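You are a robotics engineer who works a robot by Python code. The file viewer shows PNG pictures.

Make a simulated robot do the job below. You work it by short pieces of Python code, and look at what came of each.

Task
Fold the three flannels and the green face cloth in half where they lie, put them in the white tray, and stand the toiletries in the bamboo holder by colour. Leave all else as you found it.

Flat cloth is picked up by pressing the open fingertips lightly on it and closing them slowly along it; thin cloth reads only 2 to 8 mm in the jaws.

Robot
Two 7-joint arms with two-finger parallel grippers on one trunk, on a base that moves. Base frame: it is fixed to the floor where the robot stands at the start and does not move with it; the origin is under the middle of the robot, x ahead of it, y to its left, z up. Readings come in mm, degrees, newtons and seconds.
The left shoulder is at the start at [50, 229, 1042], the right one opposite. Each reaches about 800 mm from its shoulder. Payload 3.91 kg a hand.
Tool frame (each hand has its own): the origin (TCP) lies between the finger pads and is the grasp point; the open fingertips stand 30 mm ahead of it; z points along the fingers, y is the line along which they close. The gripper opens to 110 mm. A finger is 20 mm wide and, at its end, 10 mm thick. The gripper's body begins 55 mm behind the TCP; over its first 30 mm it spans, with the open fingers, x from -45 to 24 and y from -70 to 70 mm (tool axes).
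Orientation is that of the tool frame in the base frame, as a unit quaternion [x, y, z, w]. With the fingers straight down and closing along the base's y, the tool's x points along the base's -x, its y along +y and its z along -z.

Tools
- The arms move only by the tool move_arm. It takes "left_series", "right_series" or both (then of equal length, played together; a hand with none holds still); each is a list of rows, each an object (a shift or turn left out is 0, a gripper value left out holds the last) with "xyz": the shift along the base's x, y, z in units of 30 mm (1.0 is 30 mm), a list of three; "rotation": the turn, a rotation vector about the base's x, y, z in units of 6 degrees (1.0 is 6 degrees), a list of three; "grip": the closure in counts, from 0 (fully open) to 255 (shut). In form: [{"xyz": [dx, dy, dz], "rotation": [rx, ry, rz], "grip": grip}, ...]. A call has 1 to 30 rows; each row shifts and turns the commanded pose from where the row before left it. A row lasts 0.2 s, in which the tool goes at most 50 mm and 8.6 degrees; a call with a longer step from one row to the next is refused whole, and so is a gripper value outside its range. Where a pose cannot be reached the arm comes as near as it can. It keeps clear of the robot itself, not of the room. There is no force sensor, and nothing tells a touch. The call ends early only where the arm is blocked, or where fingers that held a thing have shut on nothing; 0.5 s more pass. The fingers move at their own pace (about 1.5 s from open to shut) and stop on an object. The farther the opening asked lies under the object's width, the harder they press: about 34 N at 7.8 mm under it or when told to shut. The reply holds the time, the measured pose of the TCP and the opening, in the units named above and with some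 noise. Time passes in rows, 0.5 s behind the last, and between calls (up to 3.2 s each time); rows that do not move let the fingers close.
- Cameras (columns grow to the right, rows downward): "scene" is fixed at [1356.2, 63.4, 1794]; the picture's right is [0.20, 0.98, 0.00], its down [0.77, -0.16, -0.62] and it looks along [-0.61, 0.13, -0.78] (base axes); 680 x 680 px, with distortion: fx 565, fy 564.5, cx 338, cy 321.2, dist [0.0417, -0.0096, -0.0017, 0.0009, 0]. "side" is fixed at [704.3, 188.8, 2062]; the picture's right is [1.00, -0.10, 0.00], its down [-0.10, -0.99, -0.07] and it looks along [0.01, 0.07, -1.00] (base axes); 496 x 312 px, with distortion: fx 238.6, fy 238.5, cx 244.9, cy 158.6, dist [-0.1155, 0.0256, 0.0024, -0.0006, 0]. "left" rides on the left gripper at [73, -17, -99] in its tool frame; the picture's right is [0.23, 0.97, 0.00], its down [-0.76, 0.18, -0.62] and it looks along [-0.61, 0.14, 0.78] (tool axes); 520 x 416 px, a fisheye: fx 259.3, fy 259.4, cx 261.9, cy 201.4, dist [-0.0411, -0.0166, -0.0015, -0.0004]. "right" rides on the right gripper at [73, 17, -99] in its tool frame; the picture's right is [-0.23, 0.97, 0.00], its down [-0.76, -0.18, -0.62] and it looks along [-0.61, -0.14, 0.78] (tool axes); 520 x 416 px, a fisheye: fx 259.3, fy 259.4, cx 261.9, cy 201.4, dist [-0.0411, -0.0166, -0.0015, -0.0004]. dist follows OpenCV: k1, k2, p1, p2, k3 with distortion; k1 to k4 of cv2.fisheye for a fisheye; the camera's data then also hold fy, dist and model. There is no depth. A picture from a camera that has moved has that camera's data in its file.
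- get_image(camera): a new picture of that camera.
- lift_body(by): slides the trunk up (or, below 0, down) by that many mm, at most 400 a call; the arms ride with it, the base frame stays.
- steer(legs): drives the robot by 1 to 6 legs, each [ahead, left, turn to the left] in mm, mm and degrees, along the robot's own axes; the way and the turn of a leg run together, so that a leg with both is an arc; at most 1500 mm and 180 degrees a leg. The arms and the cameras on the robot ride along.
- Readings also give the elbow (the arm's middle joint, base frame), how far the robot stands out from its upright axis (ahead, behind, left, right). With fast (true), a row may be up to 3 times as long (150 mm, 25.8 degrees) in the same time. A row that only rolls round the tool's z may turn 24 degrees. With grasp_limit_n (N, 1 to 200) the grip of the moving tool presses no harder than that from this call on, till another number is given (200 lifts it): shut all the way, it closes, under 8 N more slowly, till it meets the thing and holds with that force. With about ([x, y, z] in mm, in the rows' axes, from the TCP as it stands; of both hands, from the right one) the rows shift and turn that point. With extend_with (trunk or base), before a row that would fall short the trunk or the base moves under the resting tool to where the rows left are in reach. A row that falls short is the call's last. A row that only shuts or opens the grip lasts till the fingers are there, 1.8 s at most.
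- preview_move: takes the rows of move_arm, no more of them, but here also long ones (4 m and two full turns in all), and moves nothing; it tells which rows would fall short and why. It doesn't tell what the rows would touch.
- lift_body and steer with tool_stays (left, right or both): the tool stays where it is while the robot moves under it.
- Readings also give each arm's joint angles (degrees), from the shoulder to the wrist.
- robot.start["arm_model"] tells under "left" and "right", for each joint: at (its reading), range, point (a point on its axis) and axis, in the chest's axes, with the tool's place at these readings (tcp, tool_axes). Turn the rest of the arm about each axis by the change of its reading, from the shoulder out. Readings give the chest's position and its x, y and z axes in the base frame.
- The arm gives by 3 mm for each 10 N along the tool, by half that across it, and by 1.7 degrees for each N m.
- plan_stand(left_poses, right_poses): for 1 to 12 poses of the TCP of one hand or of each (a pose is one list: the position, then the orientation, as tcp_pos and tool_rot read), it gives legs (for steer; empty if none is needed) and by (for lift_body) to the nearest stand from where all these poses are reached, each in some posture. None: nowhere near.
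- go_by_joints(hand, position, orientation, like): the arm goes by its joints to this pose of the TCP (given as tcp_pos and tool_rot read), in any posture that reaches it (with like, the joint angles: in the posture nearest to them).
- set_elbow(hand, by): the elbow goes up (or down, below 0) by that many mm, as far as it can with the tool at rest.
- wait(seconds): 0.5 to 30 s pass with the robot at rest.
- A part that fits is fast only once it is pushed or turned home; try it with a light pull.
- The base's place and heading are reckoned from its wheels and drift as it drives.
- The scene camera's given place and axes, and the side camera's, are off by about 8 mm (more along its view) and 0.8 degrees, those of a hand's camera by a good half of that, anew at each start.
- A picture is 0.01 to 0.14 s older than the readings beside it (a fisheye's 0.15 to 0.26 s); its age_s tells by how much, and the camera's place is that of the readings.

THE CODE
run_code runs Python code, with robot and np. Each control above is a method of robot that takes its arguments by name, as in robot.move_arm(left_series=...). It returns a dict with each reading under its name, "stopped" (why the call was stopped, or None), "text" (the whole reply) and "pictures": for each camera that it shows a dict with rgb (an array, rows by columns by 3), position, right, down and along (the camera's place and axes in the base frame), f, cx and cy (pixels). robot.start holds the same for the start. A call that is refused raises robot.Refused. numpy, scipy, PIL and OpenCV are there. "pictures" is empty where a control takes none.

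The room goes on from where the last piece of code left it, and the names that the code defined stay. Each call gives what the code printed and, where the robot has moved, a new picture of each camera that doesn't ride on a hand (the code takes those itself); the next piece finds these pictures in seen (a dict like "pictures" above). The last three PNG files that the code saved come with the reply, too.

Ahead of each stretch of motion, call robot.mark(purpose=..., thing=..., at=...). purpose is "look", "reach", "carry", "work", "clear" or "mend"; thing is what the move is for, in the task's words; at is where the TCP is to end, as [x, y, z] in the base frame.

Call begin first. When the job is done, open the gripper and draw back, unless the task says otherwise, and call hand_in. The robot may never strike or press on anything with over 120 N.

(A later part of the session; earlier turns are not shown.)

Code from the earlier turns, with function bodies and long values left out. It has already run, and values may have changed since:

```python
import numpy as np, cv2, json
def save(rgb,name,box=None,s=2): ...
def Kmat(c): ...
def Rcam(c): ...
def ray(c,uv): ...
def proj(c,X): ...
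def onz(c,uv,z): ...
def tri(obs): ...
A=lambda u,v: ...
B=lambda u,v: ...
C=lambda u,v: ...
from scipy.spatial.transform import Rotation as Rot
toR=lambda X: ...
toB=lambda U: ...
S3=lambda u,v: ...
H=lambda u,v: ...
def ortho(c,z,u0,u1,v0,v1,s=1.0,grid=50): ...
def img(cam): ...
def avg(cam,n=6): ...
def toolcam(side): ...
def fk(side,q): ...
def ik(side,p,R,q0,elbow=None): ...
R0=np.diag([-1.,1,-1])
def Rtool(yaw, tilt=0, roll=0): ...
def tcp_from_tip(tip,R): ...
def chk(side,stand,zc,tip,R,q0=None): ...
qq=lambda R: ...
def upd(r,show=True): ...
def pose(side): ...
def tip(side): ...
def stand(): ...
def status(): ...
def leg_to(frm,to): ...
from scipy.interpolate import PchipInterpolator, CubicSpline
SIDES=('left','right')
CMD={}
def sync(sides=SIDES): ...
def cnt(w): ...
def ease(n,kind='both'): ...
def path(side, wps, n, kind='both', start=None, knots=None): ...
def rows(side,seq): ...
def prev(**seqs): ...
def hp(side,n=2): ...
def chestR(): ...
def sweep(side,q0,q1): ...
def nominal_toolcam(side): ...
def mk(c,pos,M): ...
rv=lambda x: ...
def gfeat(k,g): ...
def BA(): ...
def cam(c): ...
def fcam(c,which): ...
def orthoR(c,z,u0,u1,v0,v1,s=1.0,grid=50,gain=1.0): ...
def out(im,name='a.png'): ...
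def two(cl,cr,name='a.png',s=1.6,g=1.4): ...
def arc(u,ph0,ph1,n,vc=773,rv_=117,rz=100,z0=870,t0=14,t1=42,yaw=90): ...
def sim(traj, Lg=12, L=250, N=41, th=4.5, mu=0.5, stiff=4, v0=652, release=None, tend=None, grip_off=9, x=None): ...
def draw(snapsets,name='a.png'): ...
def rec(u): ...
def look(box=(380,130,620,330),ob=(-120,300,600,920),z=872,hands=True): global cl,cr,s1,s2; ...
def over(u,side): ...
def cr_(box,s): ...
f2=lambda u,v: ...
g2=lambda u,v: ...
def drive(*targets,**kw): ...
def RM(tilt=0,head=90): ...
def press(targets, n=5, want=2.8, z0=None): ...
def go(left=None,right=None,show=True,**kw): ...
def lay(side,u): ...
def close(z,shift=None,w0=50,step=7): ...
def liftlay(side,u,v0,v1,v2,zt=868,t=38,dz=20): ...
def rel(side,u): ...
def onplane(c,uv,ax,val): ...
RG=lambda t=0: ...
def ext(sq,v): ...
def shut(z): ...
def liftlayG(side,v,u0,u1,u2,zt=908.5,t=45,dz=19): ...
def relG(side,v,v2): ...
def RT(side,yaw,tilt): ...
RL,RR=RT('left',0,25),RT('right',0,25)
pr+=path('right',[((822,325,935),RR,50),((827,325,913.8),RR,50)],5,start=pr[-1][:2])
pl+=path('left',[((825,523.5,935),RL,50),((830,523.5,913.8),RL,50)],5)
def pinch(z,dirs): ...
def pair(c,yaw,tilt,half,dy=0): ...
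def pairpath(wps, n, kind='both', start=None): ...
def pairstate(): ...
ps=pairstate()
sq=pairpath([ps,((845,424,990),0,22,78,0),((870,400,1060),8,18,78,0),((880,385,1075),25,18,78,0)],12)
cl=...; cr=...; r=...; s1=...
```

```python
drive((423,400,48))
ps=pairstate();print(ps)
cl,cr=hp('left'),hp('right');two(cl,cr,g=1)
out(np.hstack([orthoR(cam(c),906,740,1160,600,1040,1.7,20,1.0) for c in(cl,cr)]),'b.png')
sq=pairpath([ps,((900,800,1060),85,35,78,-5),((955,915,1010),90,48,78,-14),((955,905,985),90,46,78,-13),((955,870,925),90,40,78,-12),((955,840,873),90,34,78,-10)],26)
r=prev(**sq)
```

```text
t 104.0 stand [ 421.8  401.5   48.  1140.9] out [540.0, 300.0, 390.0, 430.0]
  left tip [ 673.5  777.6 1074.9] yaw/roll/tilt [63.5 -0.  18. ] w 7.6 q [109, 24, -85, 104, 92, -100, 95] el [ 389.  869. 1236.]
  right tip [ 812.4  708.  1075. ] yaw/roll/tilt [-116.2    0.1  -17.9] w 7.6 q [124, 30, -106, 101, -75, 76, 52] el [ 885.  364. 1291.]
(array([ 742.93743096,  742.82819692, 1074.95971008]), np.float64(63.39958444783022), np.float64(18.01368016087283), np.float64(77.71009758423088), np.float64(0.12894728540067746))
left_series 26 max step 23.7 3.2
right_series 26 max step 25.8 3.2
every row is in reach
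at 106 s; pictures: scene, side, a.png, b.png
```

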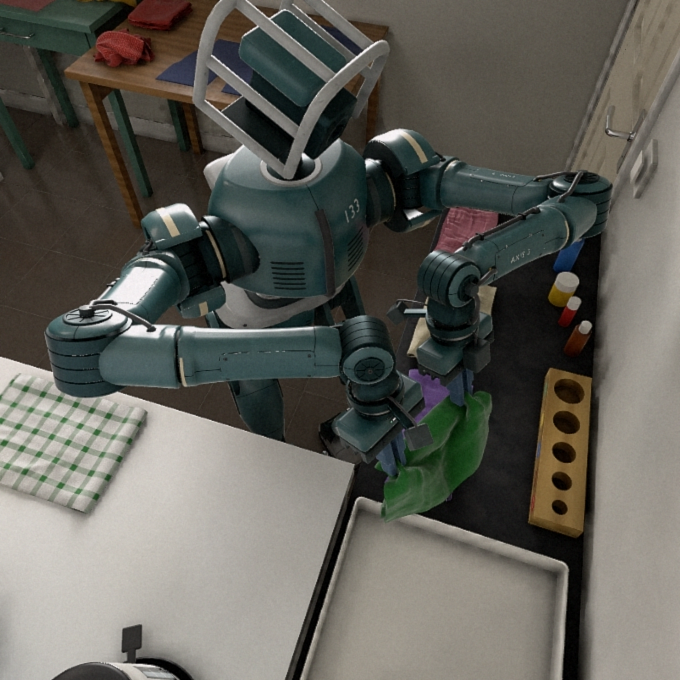

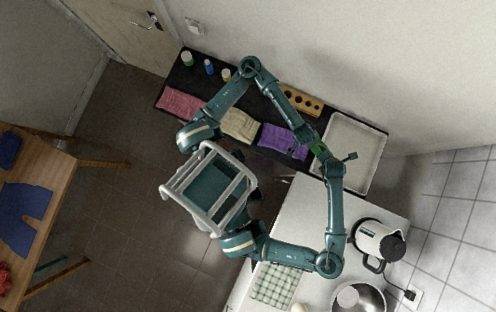

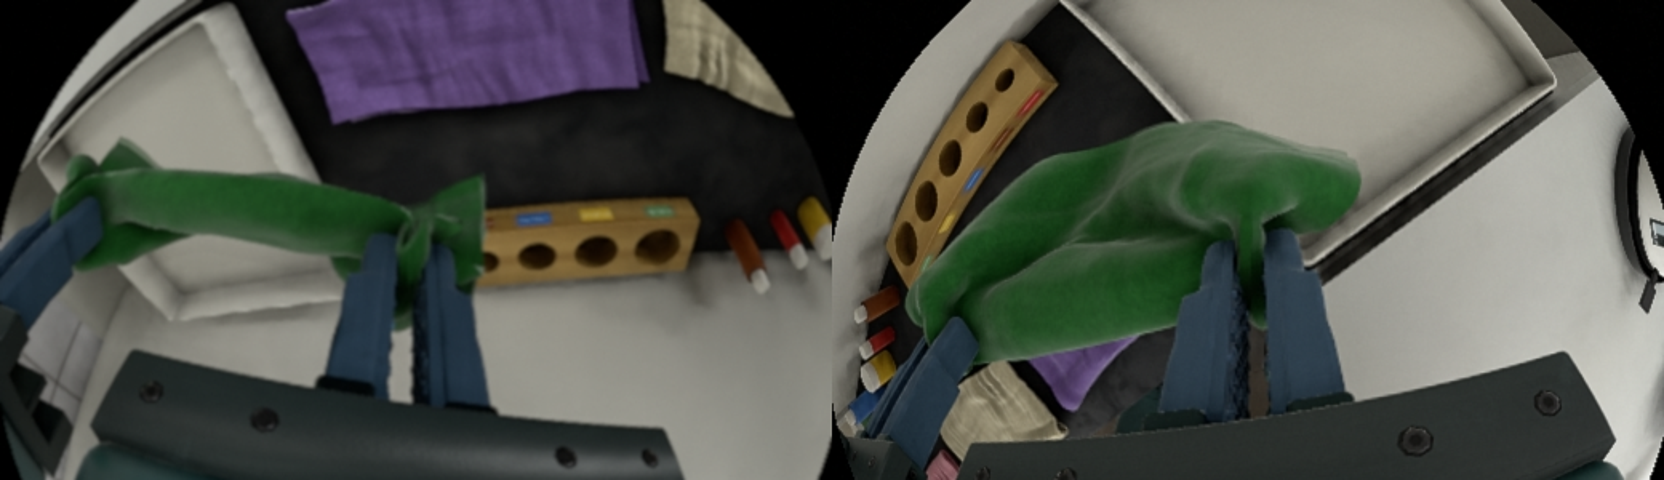

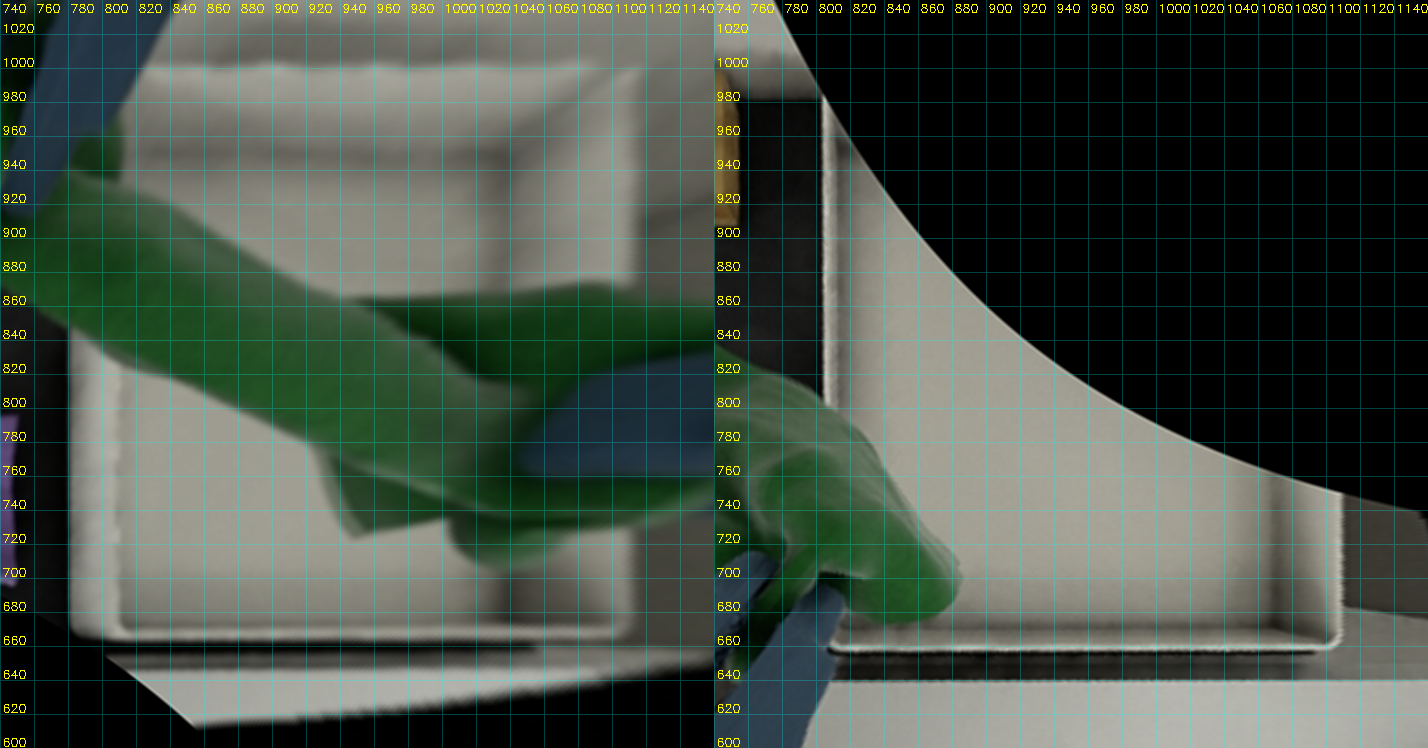

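```python
sq=pairpath([ps,((880,810,1065),84,34,78,-6),((955,930,1015),90,50,78,-15)],14)
r=prev(**sq)
if 'every row' in r['text']:
    r=go(**sq)
    look(box=(300,440,640,680),ob=(760,1140,620,1020),z=868)
```

```text
left_series 14 max step 27.4 3.9
right_series 14 max step 29.1 3.9
every row is in reach
t 109.1 stand [ 422.   401.1   48.  1140. ] out [810.0, 300.0, 300.0, 310.0]
  left tip [ 877.   929.8 1015.5] yaw/roll/tilt [75.3  0.1 49.9] w 7.6 q [100, -8, -107, 47, 60, -78, 88] el [ 535.  772. 1185.]
  right tip [1032.6  930.  1015.6] yaw/roll/tilt [-104.9   -0.   -50.3] w 7.5 q [92, 8, -94, 25, -75, 41, -14] el [ 848.  501. 1151.]
   left meas-cmd [ 0.  -0.2  0.5] [-0.1  0.1  0.3]
   right meas-cmd [-0.4  0.   0.6] [ 0.3 -0.   0.1]
at 111 s; pictures: scene, side, b.png, c.png, a.png
```

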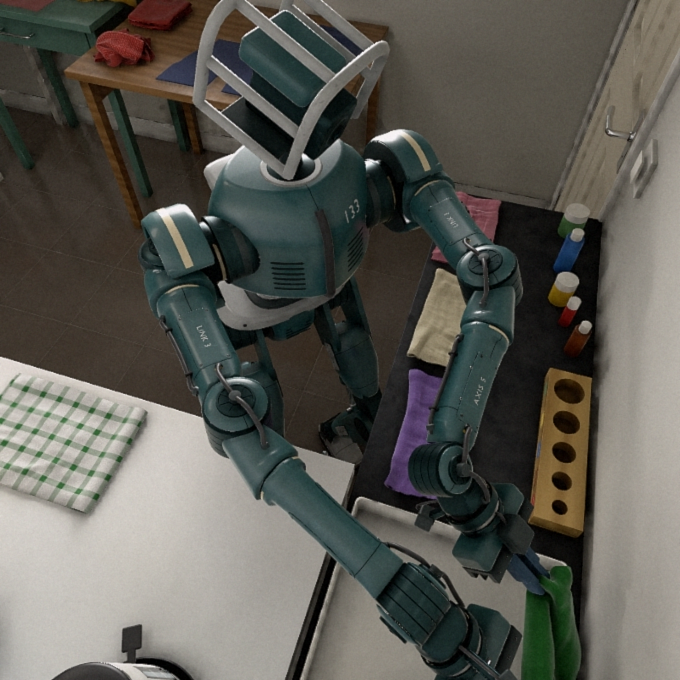

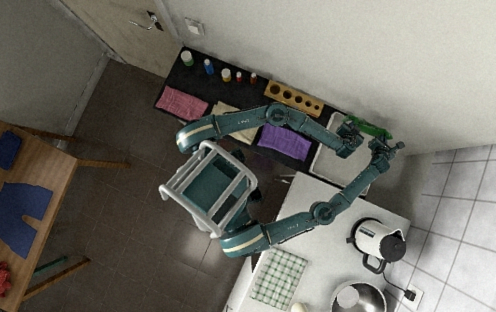

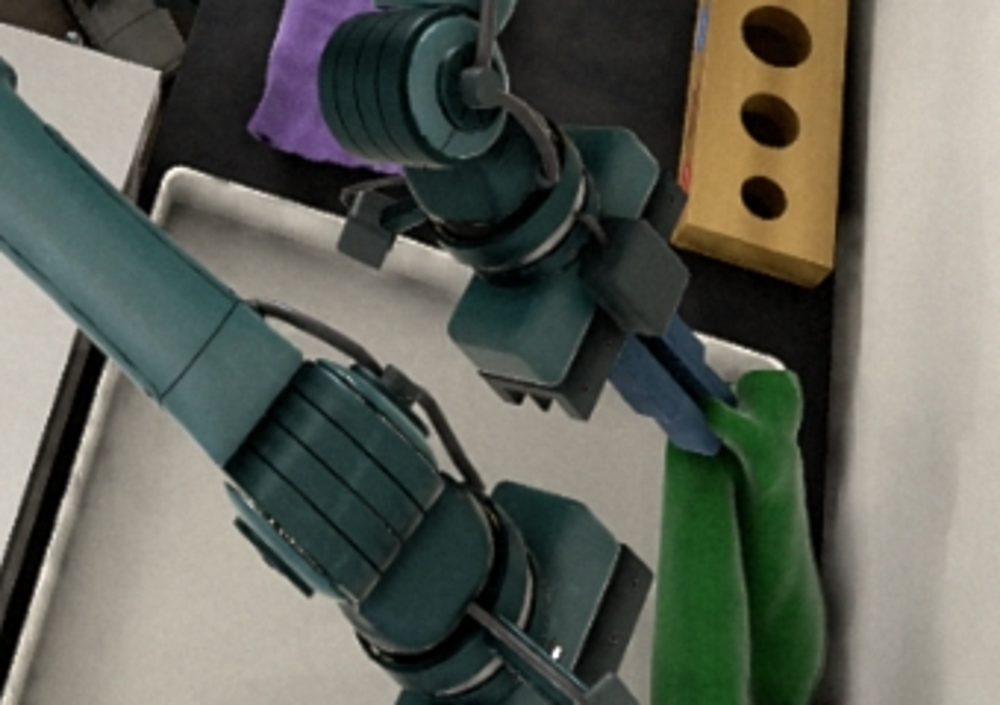

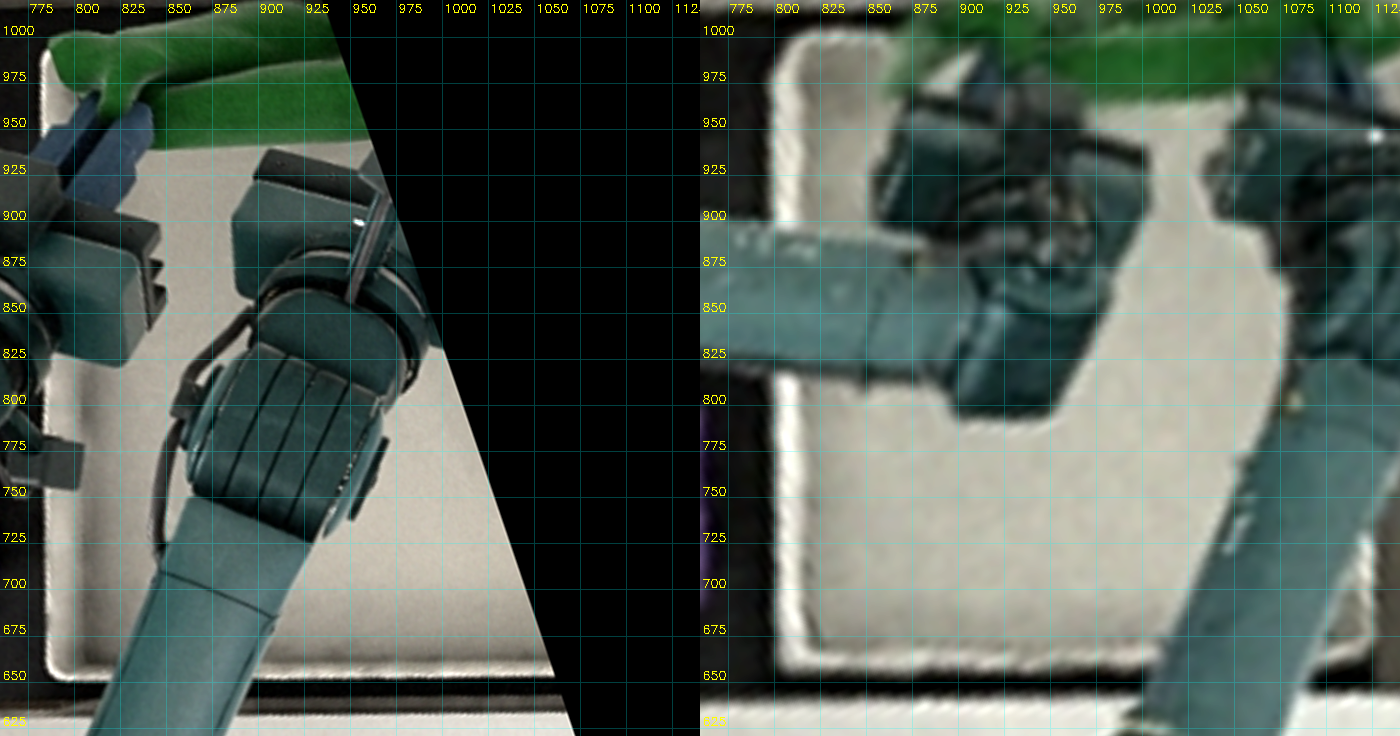

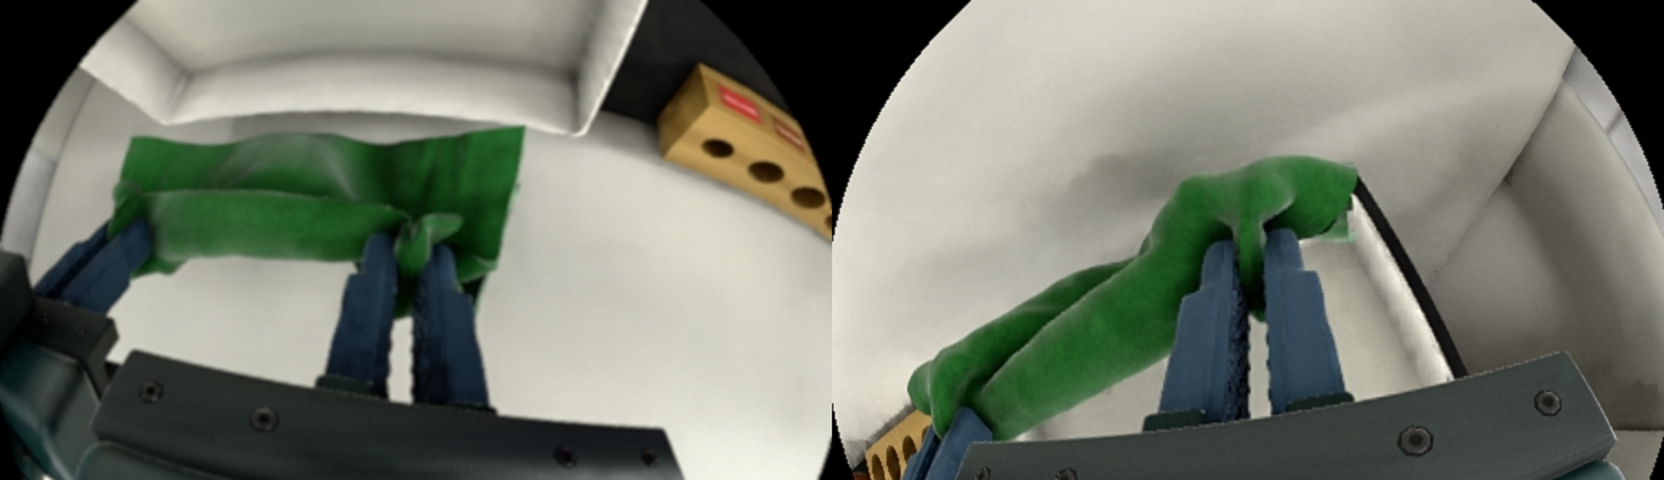

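```python
CL,CR=cam(cl),cam(cr)
print(tri([(CL,f2(132,137)),(CR,g2(1350,238))]))
ps=pairstate()
sq=pairpath([ps,((956,925,968),90,48,78,-14),((956,900,940),90,44,78,-13),((956,862,908),90,38,78,-11),((956,825,884),90,33,78,-9)],13)
r=prev(**sq)
if 'every row' in r['text']:
    r=go(**sq)
    look(box=(300,440,640,680),ob=(760,1140,620,1020),z=872)
```

```text
(array([1079.01266667,  949.53403363,  946.0360676 ]), [2.5826407909181115, 2.5826407909181195])
left_series 13 max step 16.2 2.1
right_series 13 max step 16.2 2.1
every row is in reach
t 114.0 stand [ 421.9  401.2   48.  1142.4] out [740.0, 300.0, 300.0, 390.0]
  left tip [878.2 824.7 884.3] yaw/roll/tilt [81.3  0.1 32.6] w 7.6 q [86, -19, -103, 37, 64, -81, 94] el [ 565.  727. 1119.]
  right tip [1033.8  824.5  884.8] yaw/roll/tilt [-99.1  -0.1 -33. ] w 7.5 q [86, 23, -99, 45, -78, 48, -14] el [ 897.  435. 1119.]
   left meas-cmd [ 0.2 -0.3  0.3] [-0.3  0.1  0.3]
   right meas-cmd [-0.2 -0.5  0.8] [ 0.   0.1 -0.1]
at 114 s; pictures: scene, side, b.png, c.png, a.png
```

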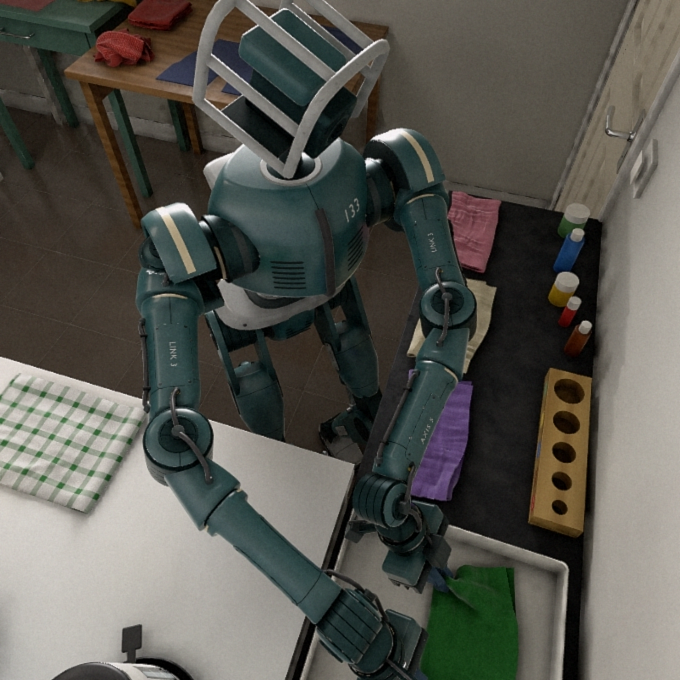

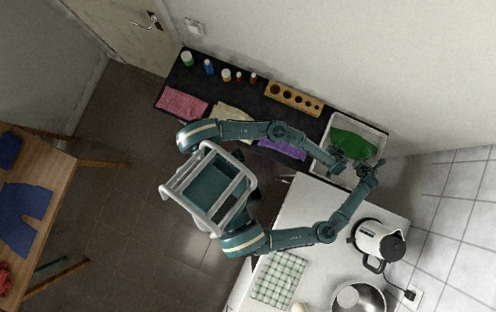

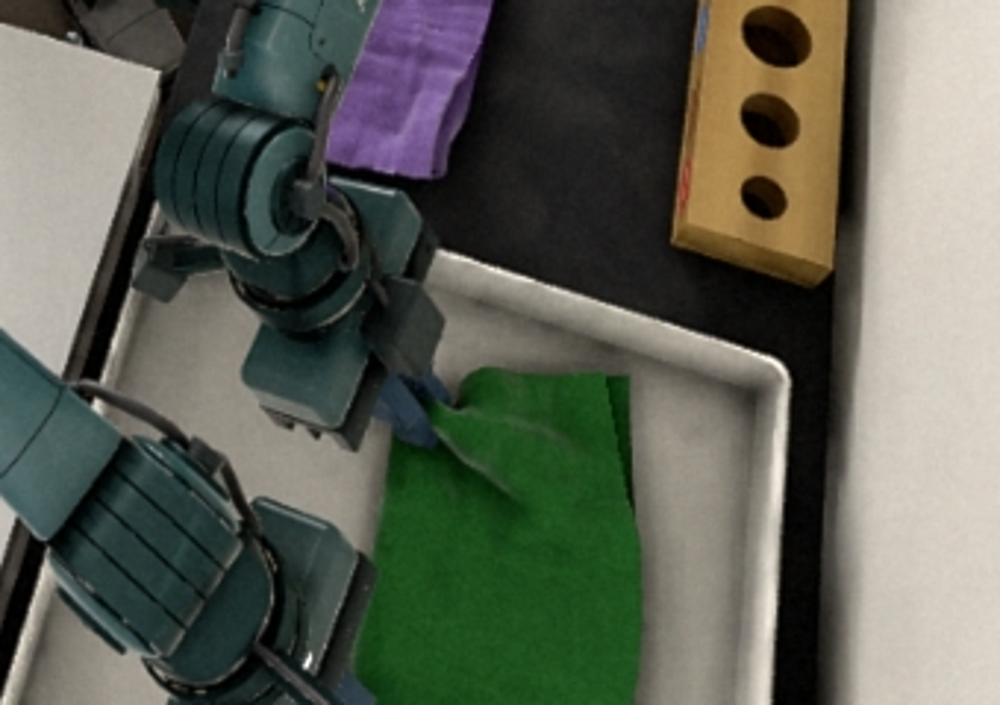

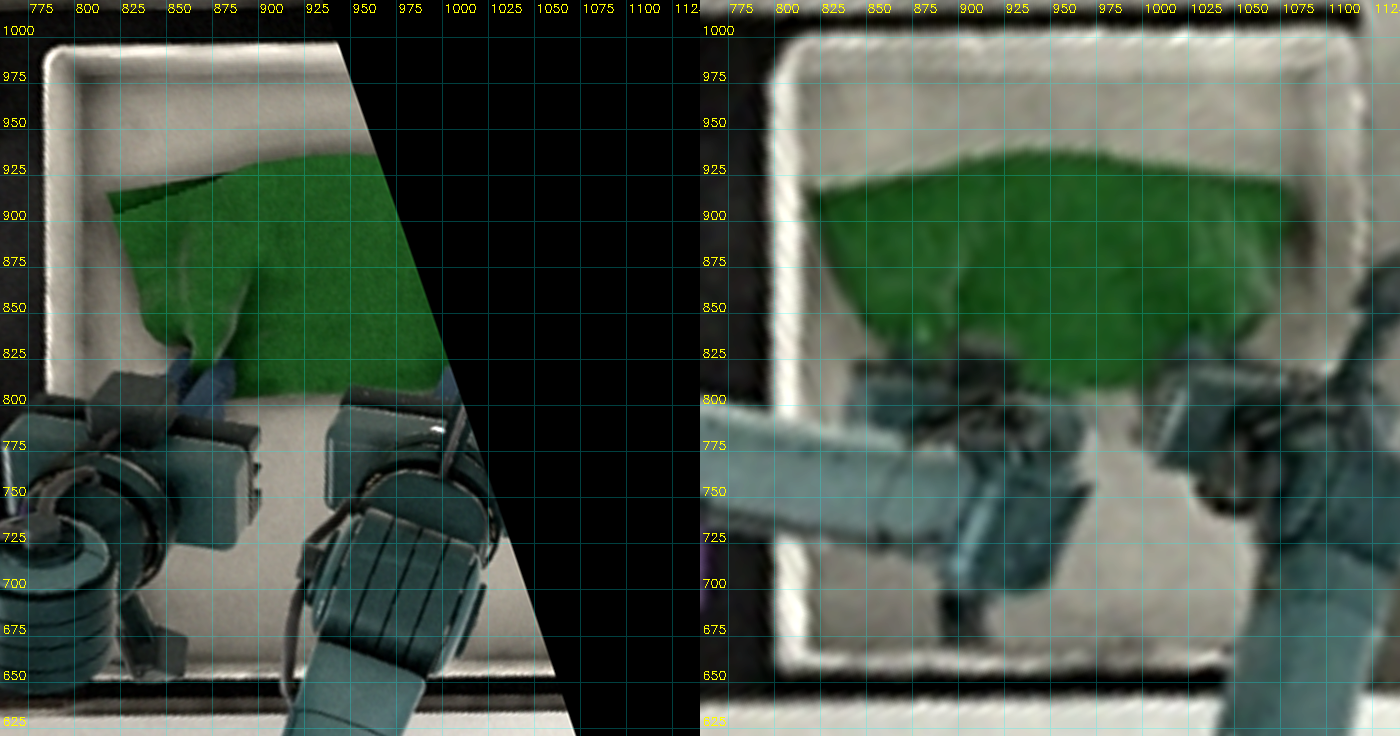

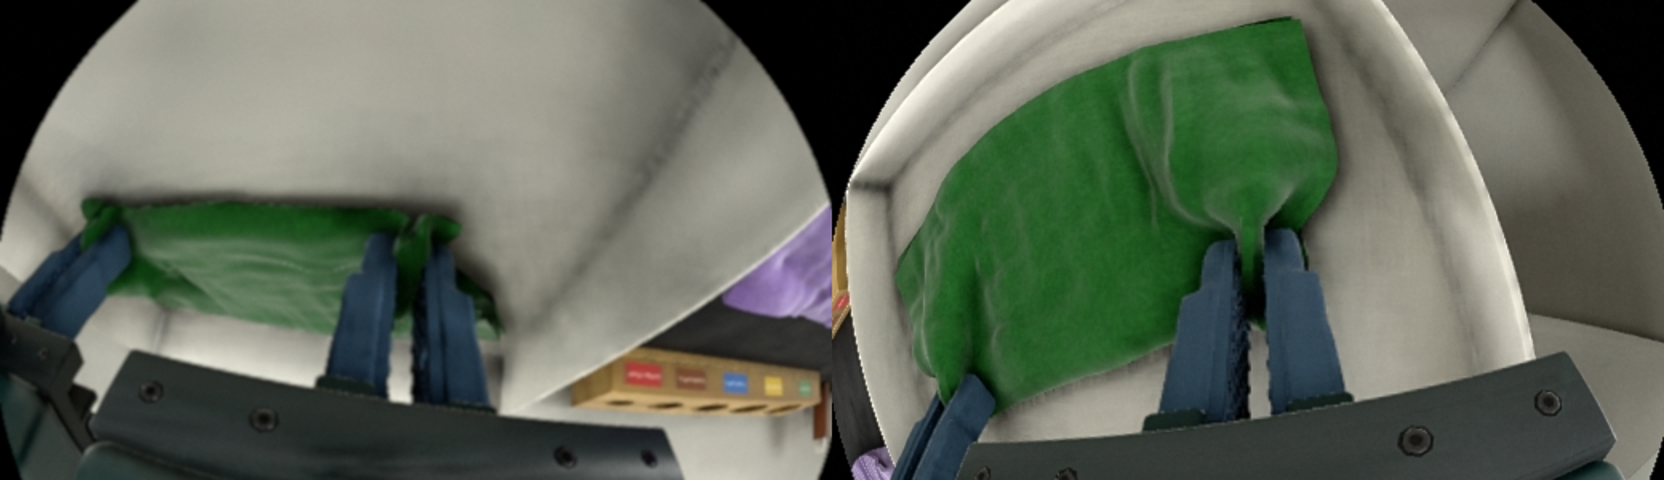

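```python
def touch(zs,mn=0.9,step=2.0,R=None,tries=4):
    sq={s:[((np.r_[CMD[s][0][:2],CMD[s][0][2]+(zs[s]-CMD[s][0][2])*k]),CMD[s][1] if R is None else R[s]) for k in(.6,1)] for s in zs}
    base={s:tip(s)[2]-CMD[s][0][2] for s in zs}
    go(**sq,show=False)
    for i in range(tries):
        d={s:tip(s)[2]-CMD[s][0][2]-np.clip(base[s],-0.8,0.5) for s in zs};print('give',{s:round(float(x),1) for s,x in d.items()},'z',{s:round(float(tip(s)[2]),1) for s in zs})
        if min(d.values())>mn or i==tries-1: break
        go(**{s:[(CMD[s][0]-[0,0,(step if d[s]<=mn else 0)],CMD[s][1])] for s in zs},show=False)
    return {s:tip(s)[2] for s in zs}
def spread(zc,dirs,tot=18,w=44,give=1.6):
    sq={}
    for s in zc:
        t,R=CMD[s];d=np.array(dirs[s],float)
        sq[s]=[(np.r_[t[:2],zc[s]-give]+d*k*tot,R,ww) for k,ww in((.25,None),(.6,w),(.9,w),(1,w),(1,w))]
        sq[s]+=[(sq[s][-1][0]+[0,0,9],R,w)]
    return sq
zc=touch({'left':877,'right':877},R={s:RT(s,84,32) for s in SIDES})
sq=spread(zc,{'left':(-1,0,0),'right':(1,0,0)})
for s in SIDES:
    t,R=sq[s][-1][:2]
    sq[s]+=path(s,[(t+[-3,-8,35],R,44),(t+[-25,-30,95],RT(s,84,32),50)],4,'out',start=(t,R))
r=prev(**sq)
if 'every row' in r['text']:
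    robot.mark(purpose='clear',thing='green face cloth',at=toB(tcp_from_tip(*sq['right'][-1][:2])).tolist())
    r=go(**sq)
    look(box=(300,440,640,680),ob=(760,1140,620,1020),z=872)
```

```text
give {'left': 2.0, 'right': 3.7} z {'left': 879.3, 'right': 881.2}
left_series 10 max step 29.7 0.0
right_series 10 max step 29.7 0.0
every row is in reach
t 117.3 stand [ 422.2  401.1   48.  1140.7] out [720.0, 300.0, 300.0, 430.0]
  left tip [835.  794.7 982. ] yaw/roll/tilt [84.  -0.  32.1] w 49.6 q [99, -9, -98, 61, 72, -94, 105] el [ 536.  769. 1186.]
  right tip [1027.3  795.4  983.4] yaw/roll/tilt [-95.9  -0.1 -32.2] w 50.5 q [96, 31, -97, 57, -77, 58, -12] el [ 915.  396. 1169.]
   left meas-cmd [-0.  -0.3  0.3] [ 0. -0. -0.]
   right meas-cmd [ 0.3  0.4 -0.2] [0.2 0.1 0.1]
at 117 s; pictures: scene, side, b.png, c.png, a.png
```

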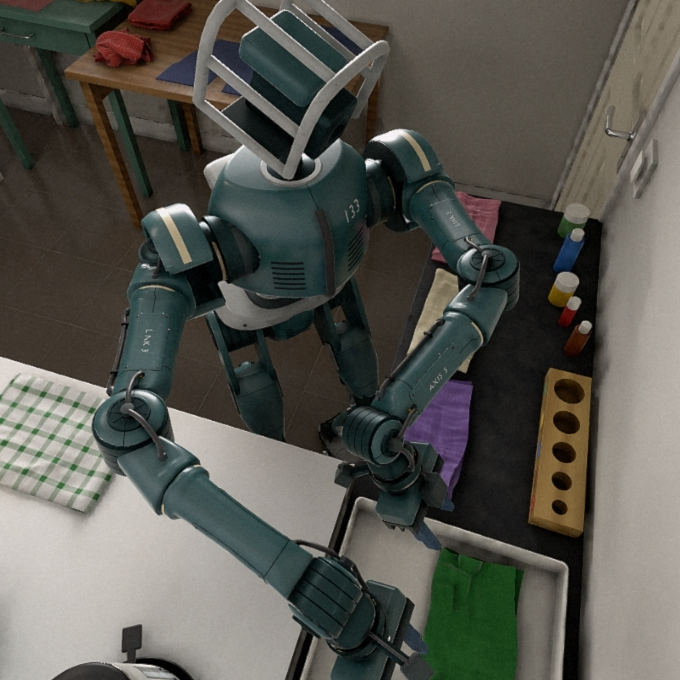

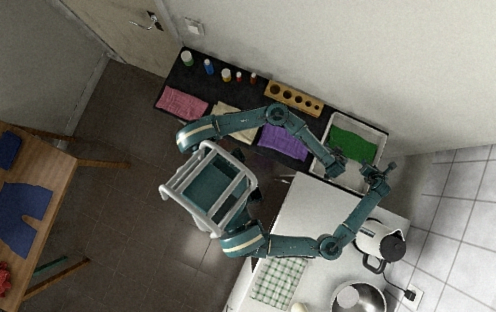

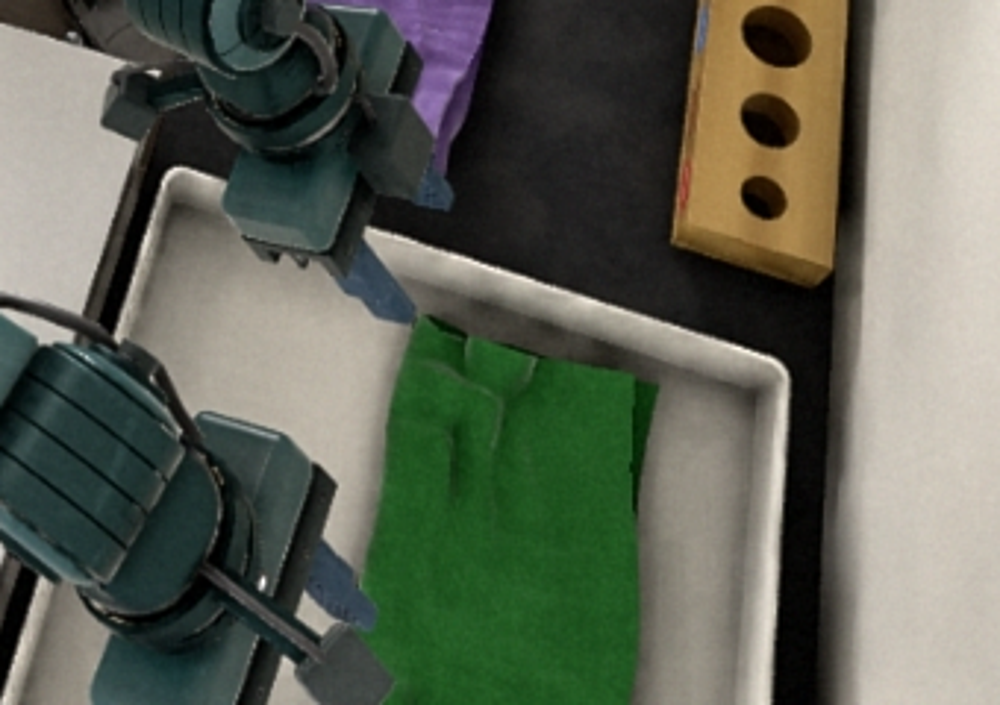

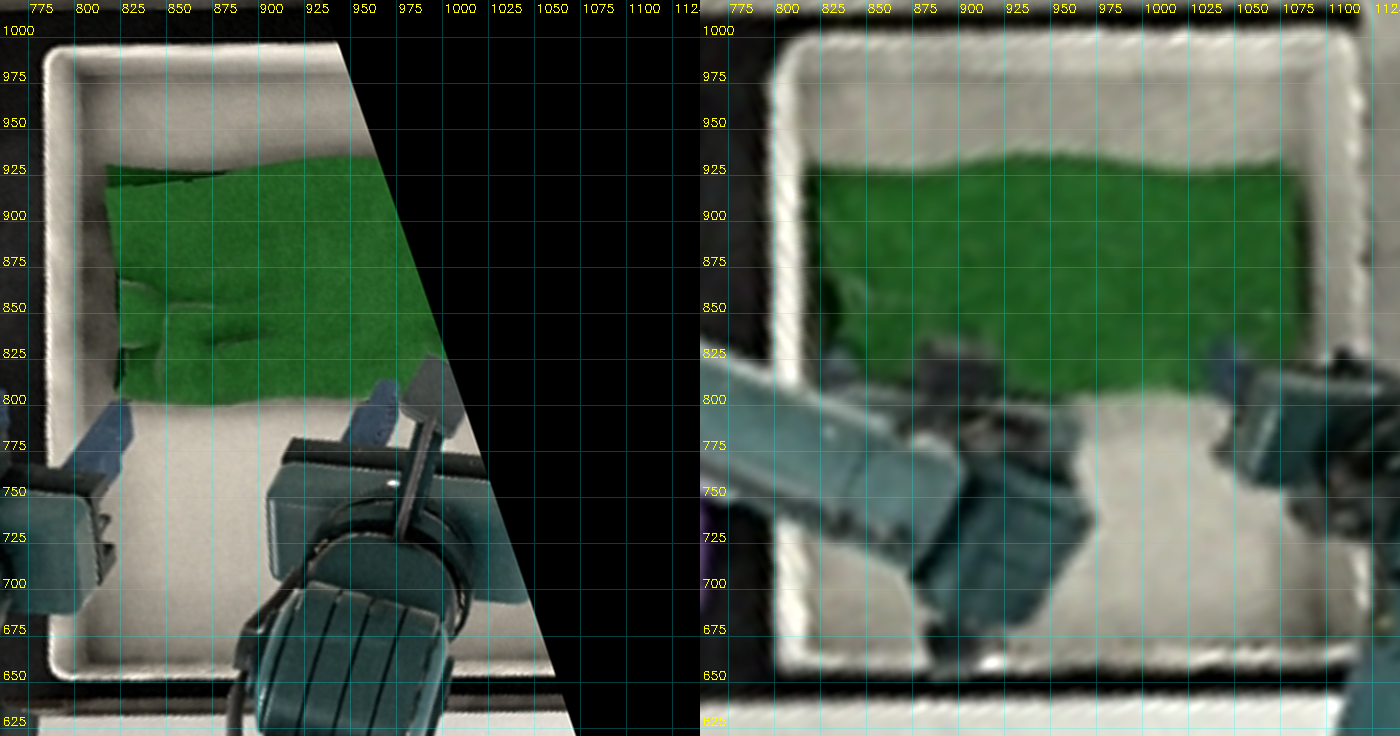

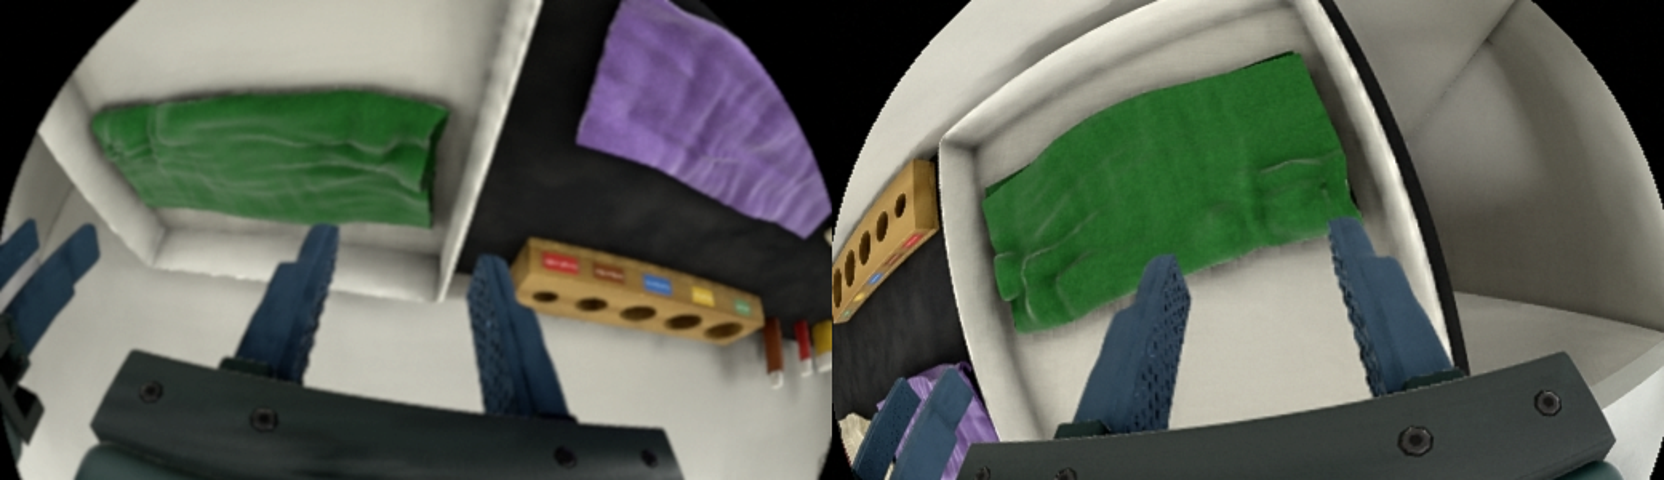

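```python
RL,RR=RT('left',90,18),RT('right',90,18)
sq={'left':path('left',[((690,745,975),RT('left',87,24),50),((547,698,935),RL,50)],11),'right':path('right',[((880,750,980),RT('right',87,24),50),((727,708,935),RR,50)],11)}
ex={s:q+path(s,[((q[-1][0][0],q[-1][0][1],872),q[-1][1])],3,start=q[-1][:2]) for s,q in sq.items()}
r=prev(**ex)
if 'every row' in r['text']:
    robot.mark(purpose='reach',thing='purple flannel',at=toB(tcp_from_tip((727,712,872),RR)).tolist())
    r=go(**sq)
    cl,cr=hp('left'),hp('right');two(cl,cr,g=1.2)
    out(np.vstack([orthoR(cam(c),870,480,800,650,830,3.5,20,1.3) for c in(cl,cr)]),'b.png')
```

```text
left_series 14 max step 33.6 1.9
right_series 14 max step 34.9 1.9
every row is in reach
t 120.0 stand [ 422.1  401.2   48.  1140.2] out [490.0, 300.0, 410.0, 410.0]
  left tip [546.2 697.3 935. ] yaw/roll/tilt [90.1 -0.2 18.1] w 49.6 q [98, 26, -96, 136, 85, -99, 152] el [ 388.  882. 1179.]
  right tip [726.5 708.7 934.5] yaw/roll/tilt [-89.9  -0.  -18.4] w 50.5 q [107, 27, -108, 114, -93, 61, 46] el [ 901.  406. 1219.]
   left meas-cmd [-0.8 -0.7 -0. ] [ 0.1 -0.2  0.1]
   right meas-cmd [-0.5  0.7 -0.5] [0.4 0.  0.1]
at 120 s; pictures: scene, side, a.png, b.png
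```

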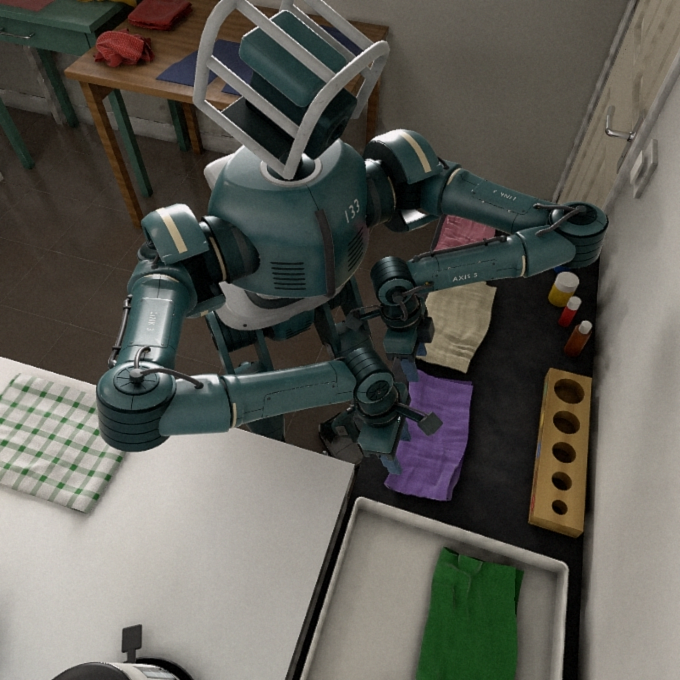

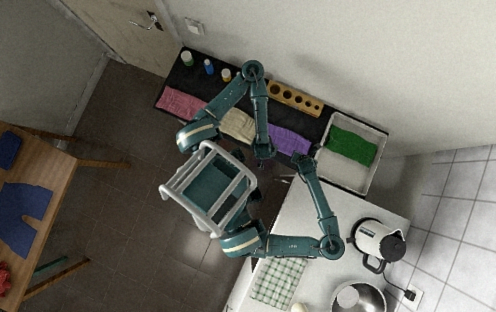

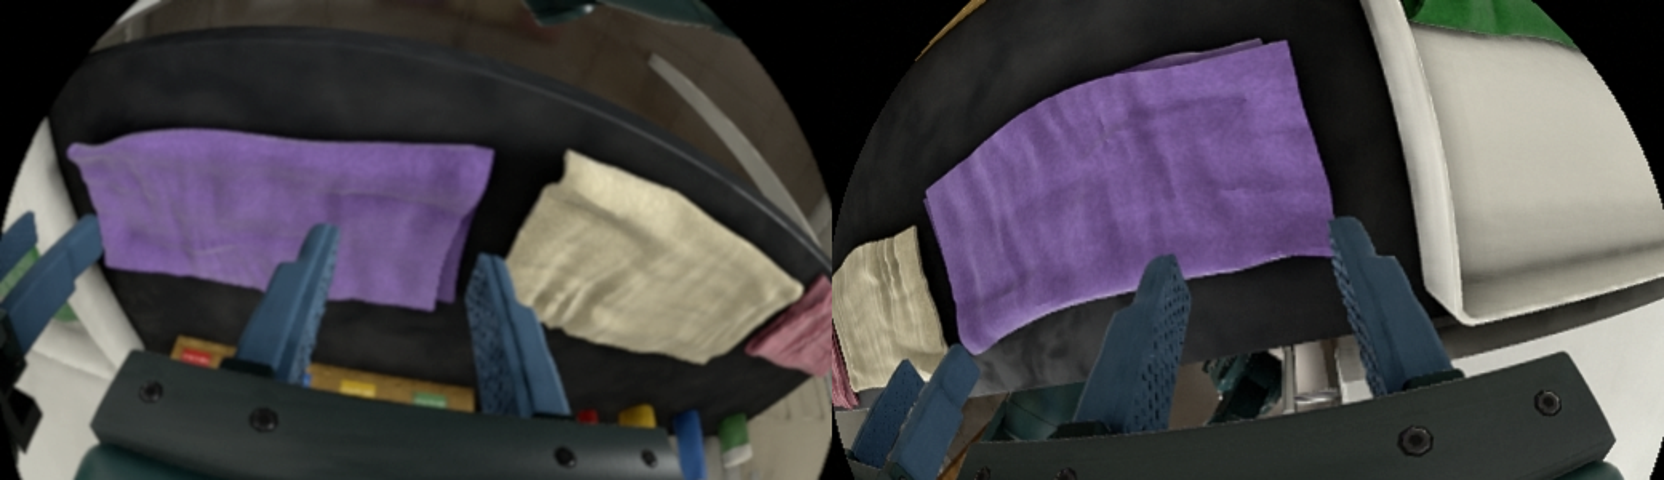

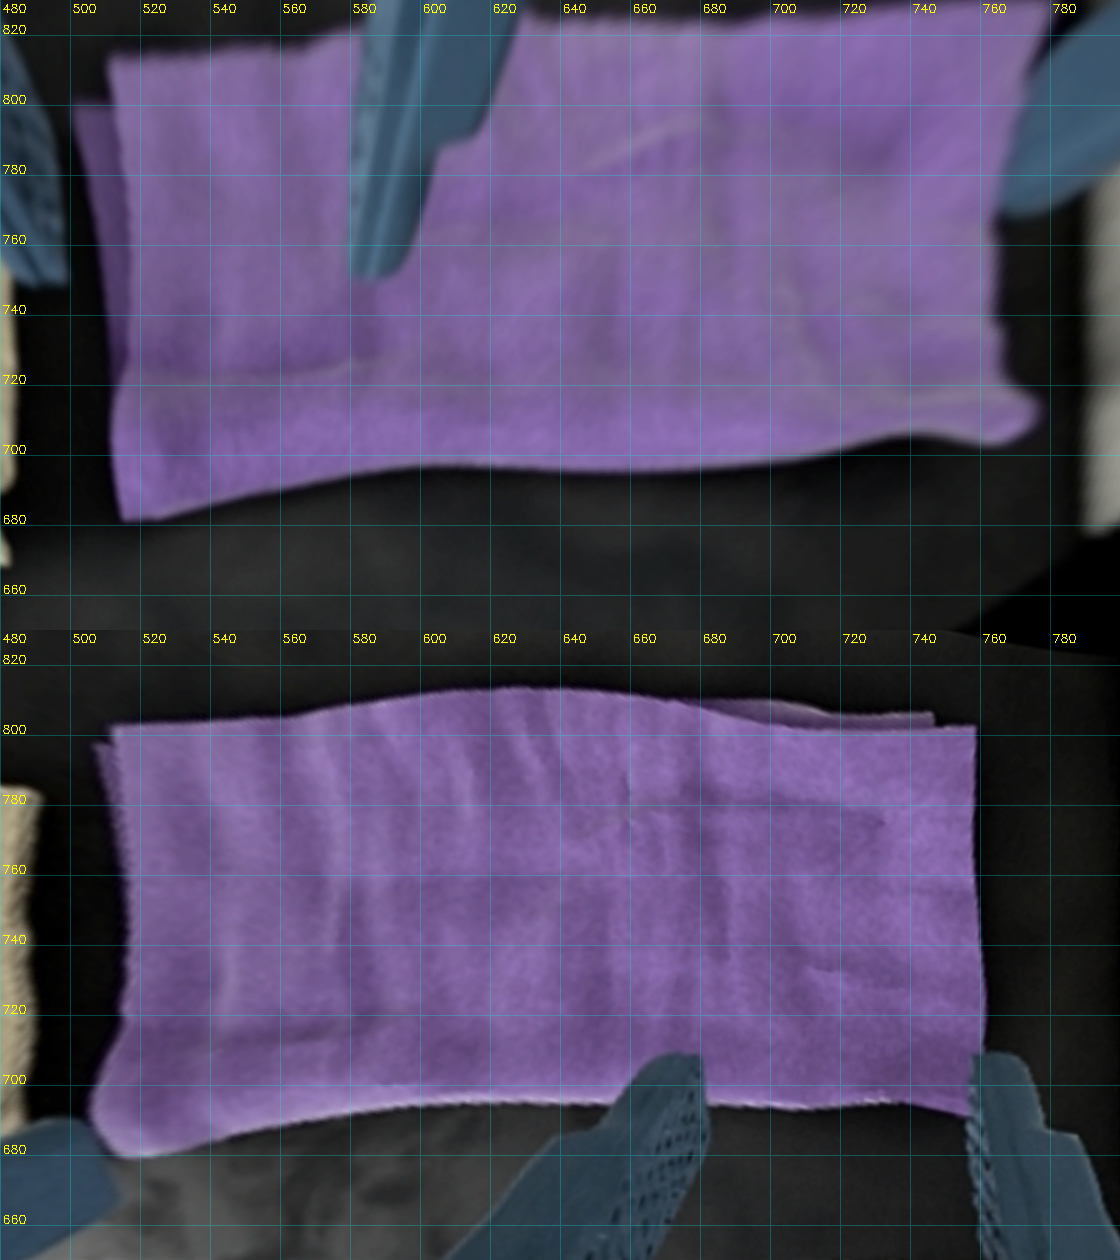

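```python
s1=avg('scene',8);save(np.clip(s1['rgbf']*1.6,0,255),'a.png',(375,440,475,515),12)
cl=hp('left',5);save(np.clip(cl['rgbf']*1.5,0,255),'b.png',(20,60,340,200),4.5)
```

```text
at 120 s; pictures: a.png, b.png
```

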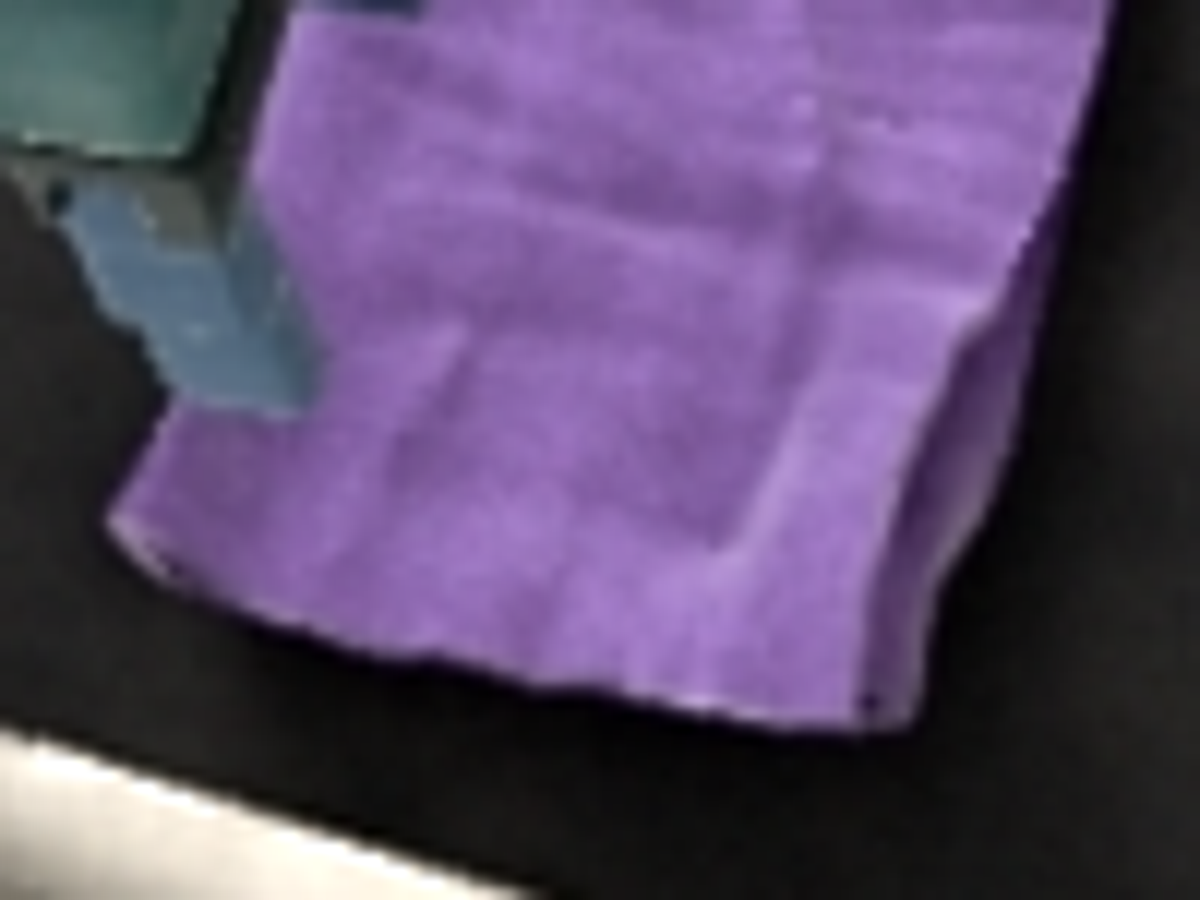

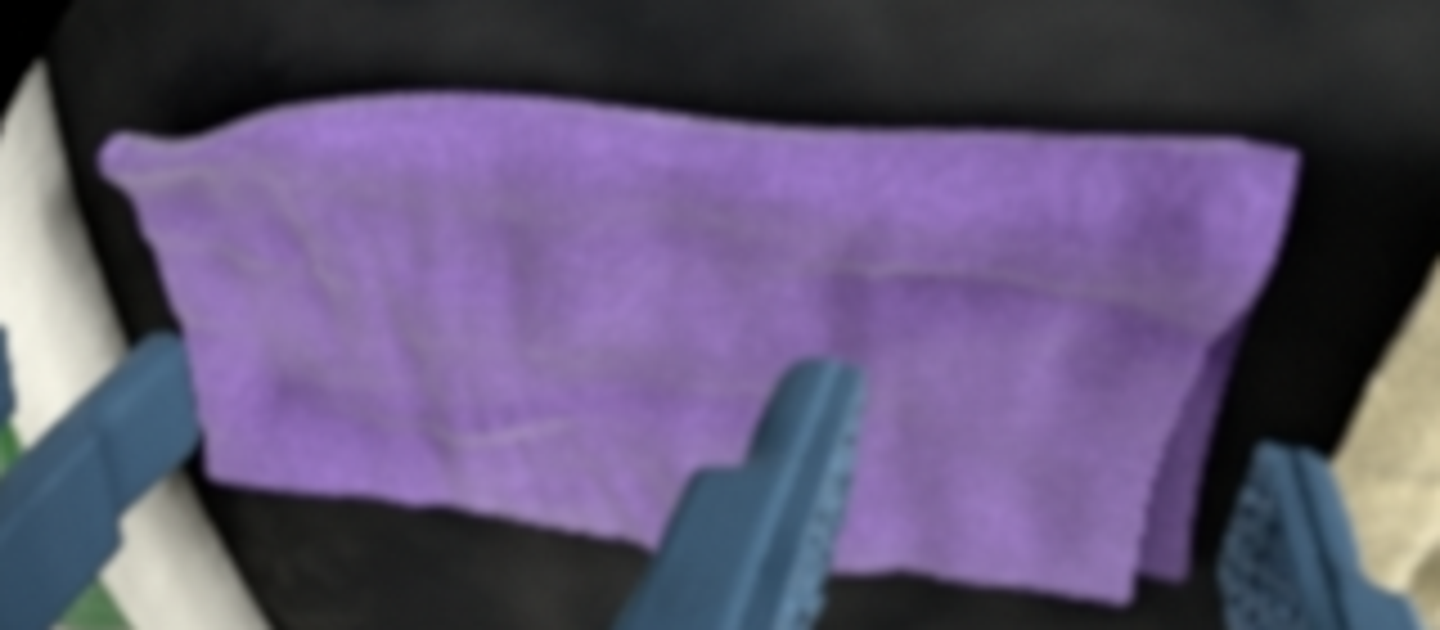

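```python
z=press({'left':(547,707,870.8,RL,50),'right':(724,717,870.8,RR,50)},n=4,want=2.7)
pinch(z,{'left':(1,0,0),'right':(-1,0,0)})
cl,cr=hp('left'),hp('right');two(cl,cr,g=1.2)
```

```text
give {'left': np.float64(0.8), 'right': np.float64(2.1)} z {'left': np.float64(871.6), 'right': np.float64(872.9)}
give {'left': np.float64(2.8), 'right': np.float64(2.2)} z {'left': np.float64(871.1), 'right': np.float64(873.0)}
t 123.6 stand [ 421.2  400.6   48.  1141.1] out [480.0, 300.0, 400.0, 380.0]
  left tip [565.6 706.4 871.1] yaw/roll/tilt [90.3  0.6 18.3] w 7.9 q [91, 24, -105, 130, 73, -95, 150] el [ 402.  880. 1142.]
  right tip [703.4 717.6 872.6] yaw/roll/tilt [-90.    0.3 -18.3] w 6.9 q [100, 21, -113, 111, -103, 57, 53] el [ 891.  440. 1187.]
   left meas-cmd [-2.4 -0.6  2.7] [0.3 0.6 0.3]
   right meas-cmd [0.4 0.6 2.3] [ 0.3 -0.3 -0. ]
at 124 s; pictures: scene, side, a.png
```

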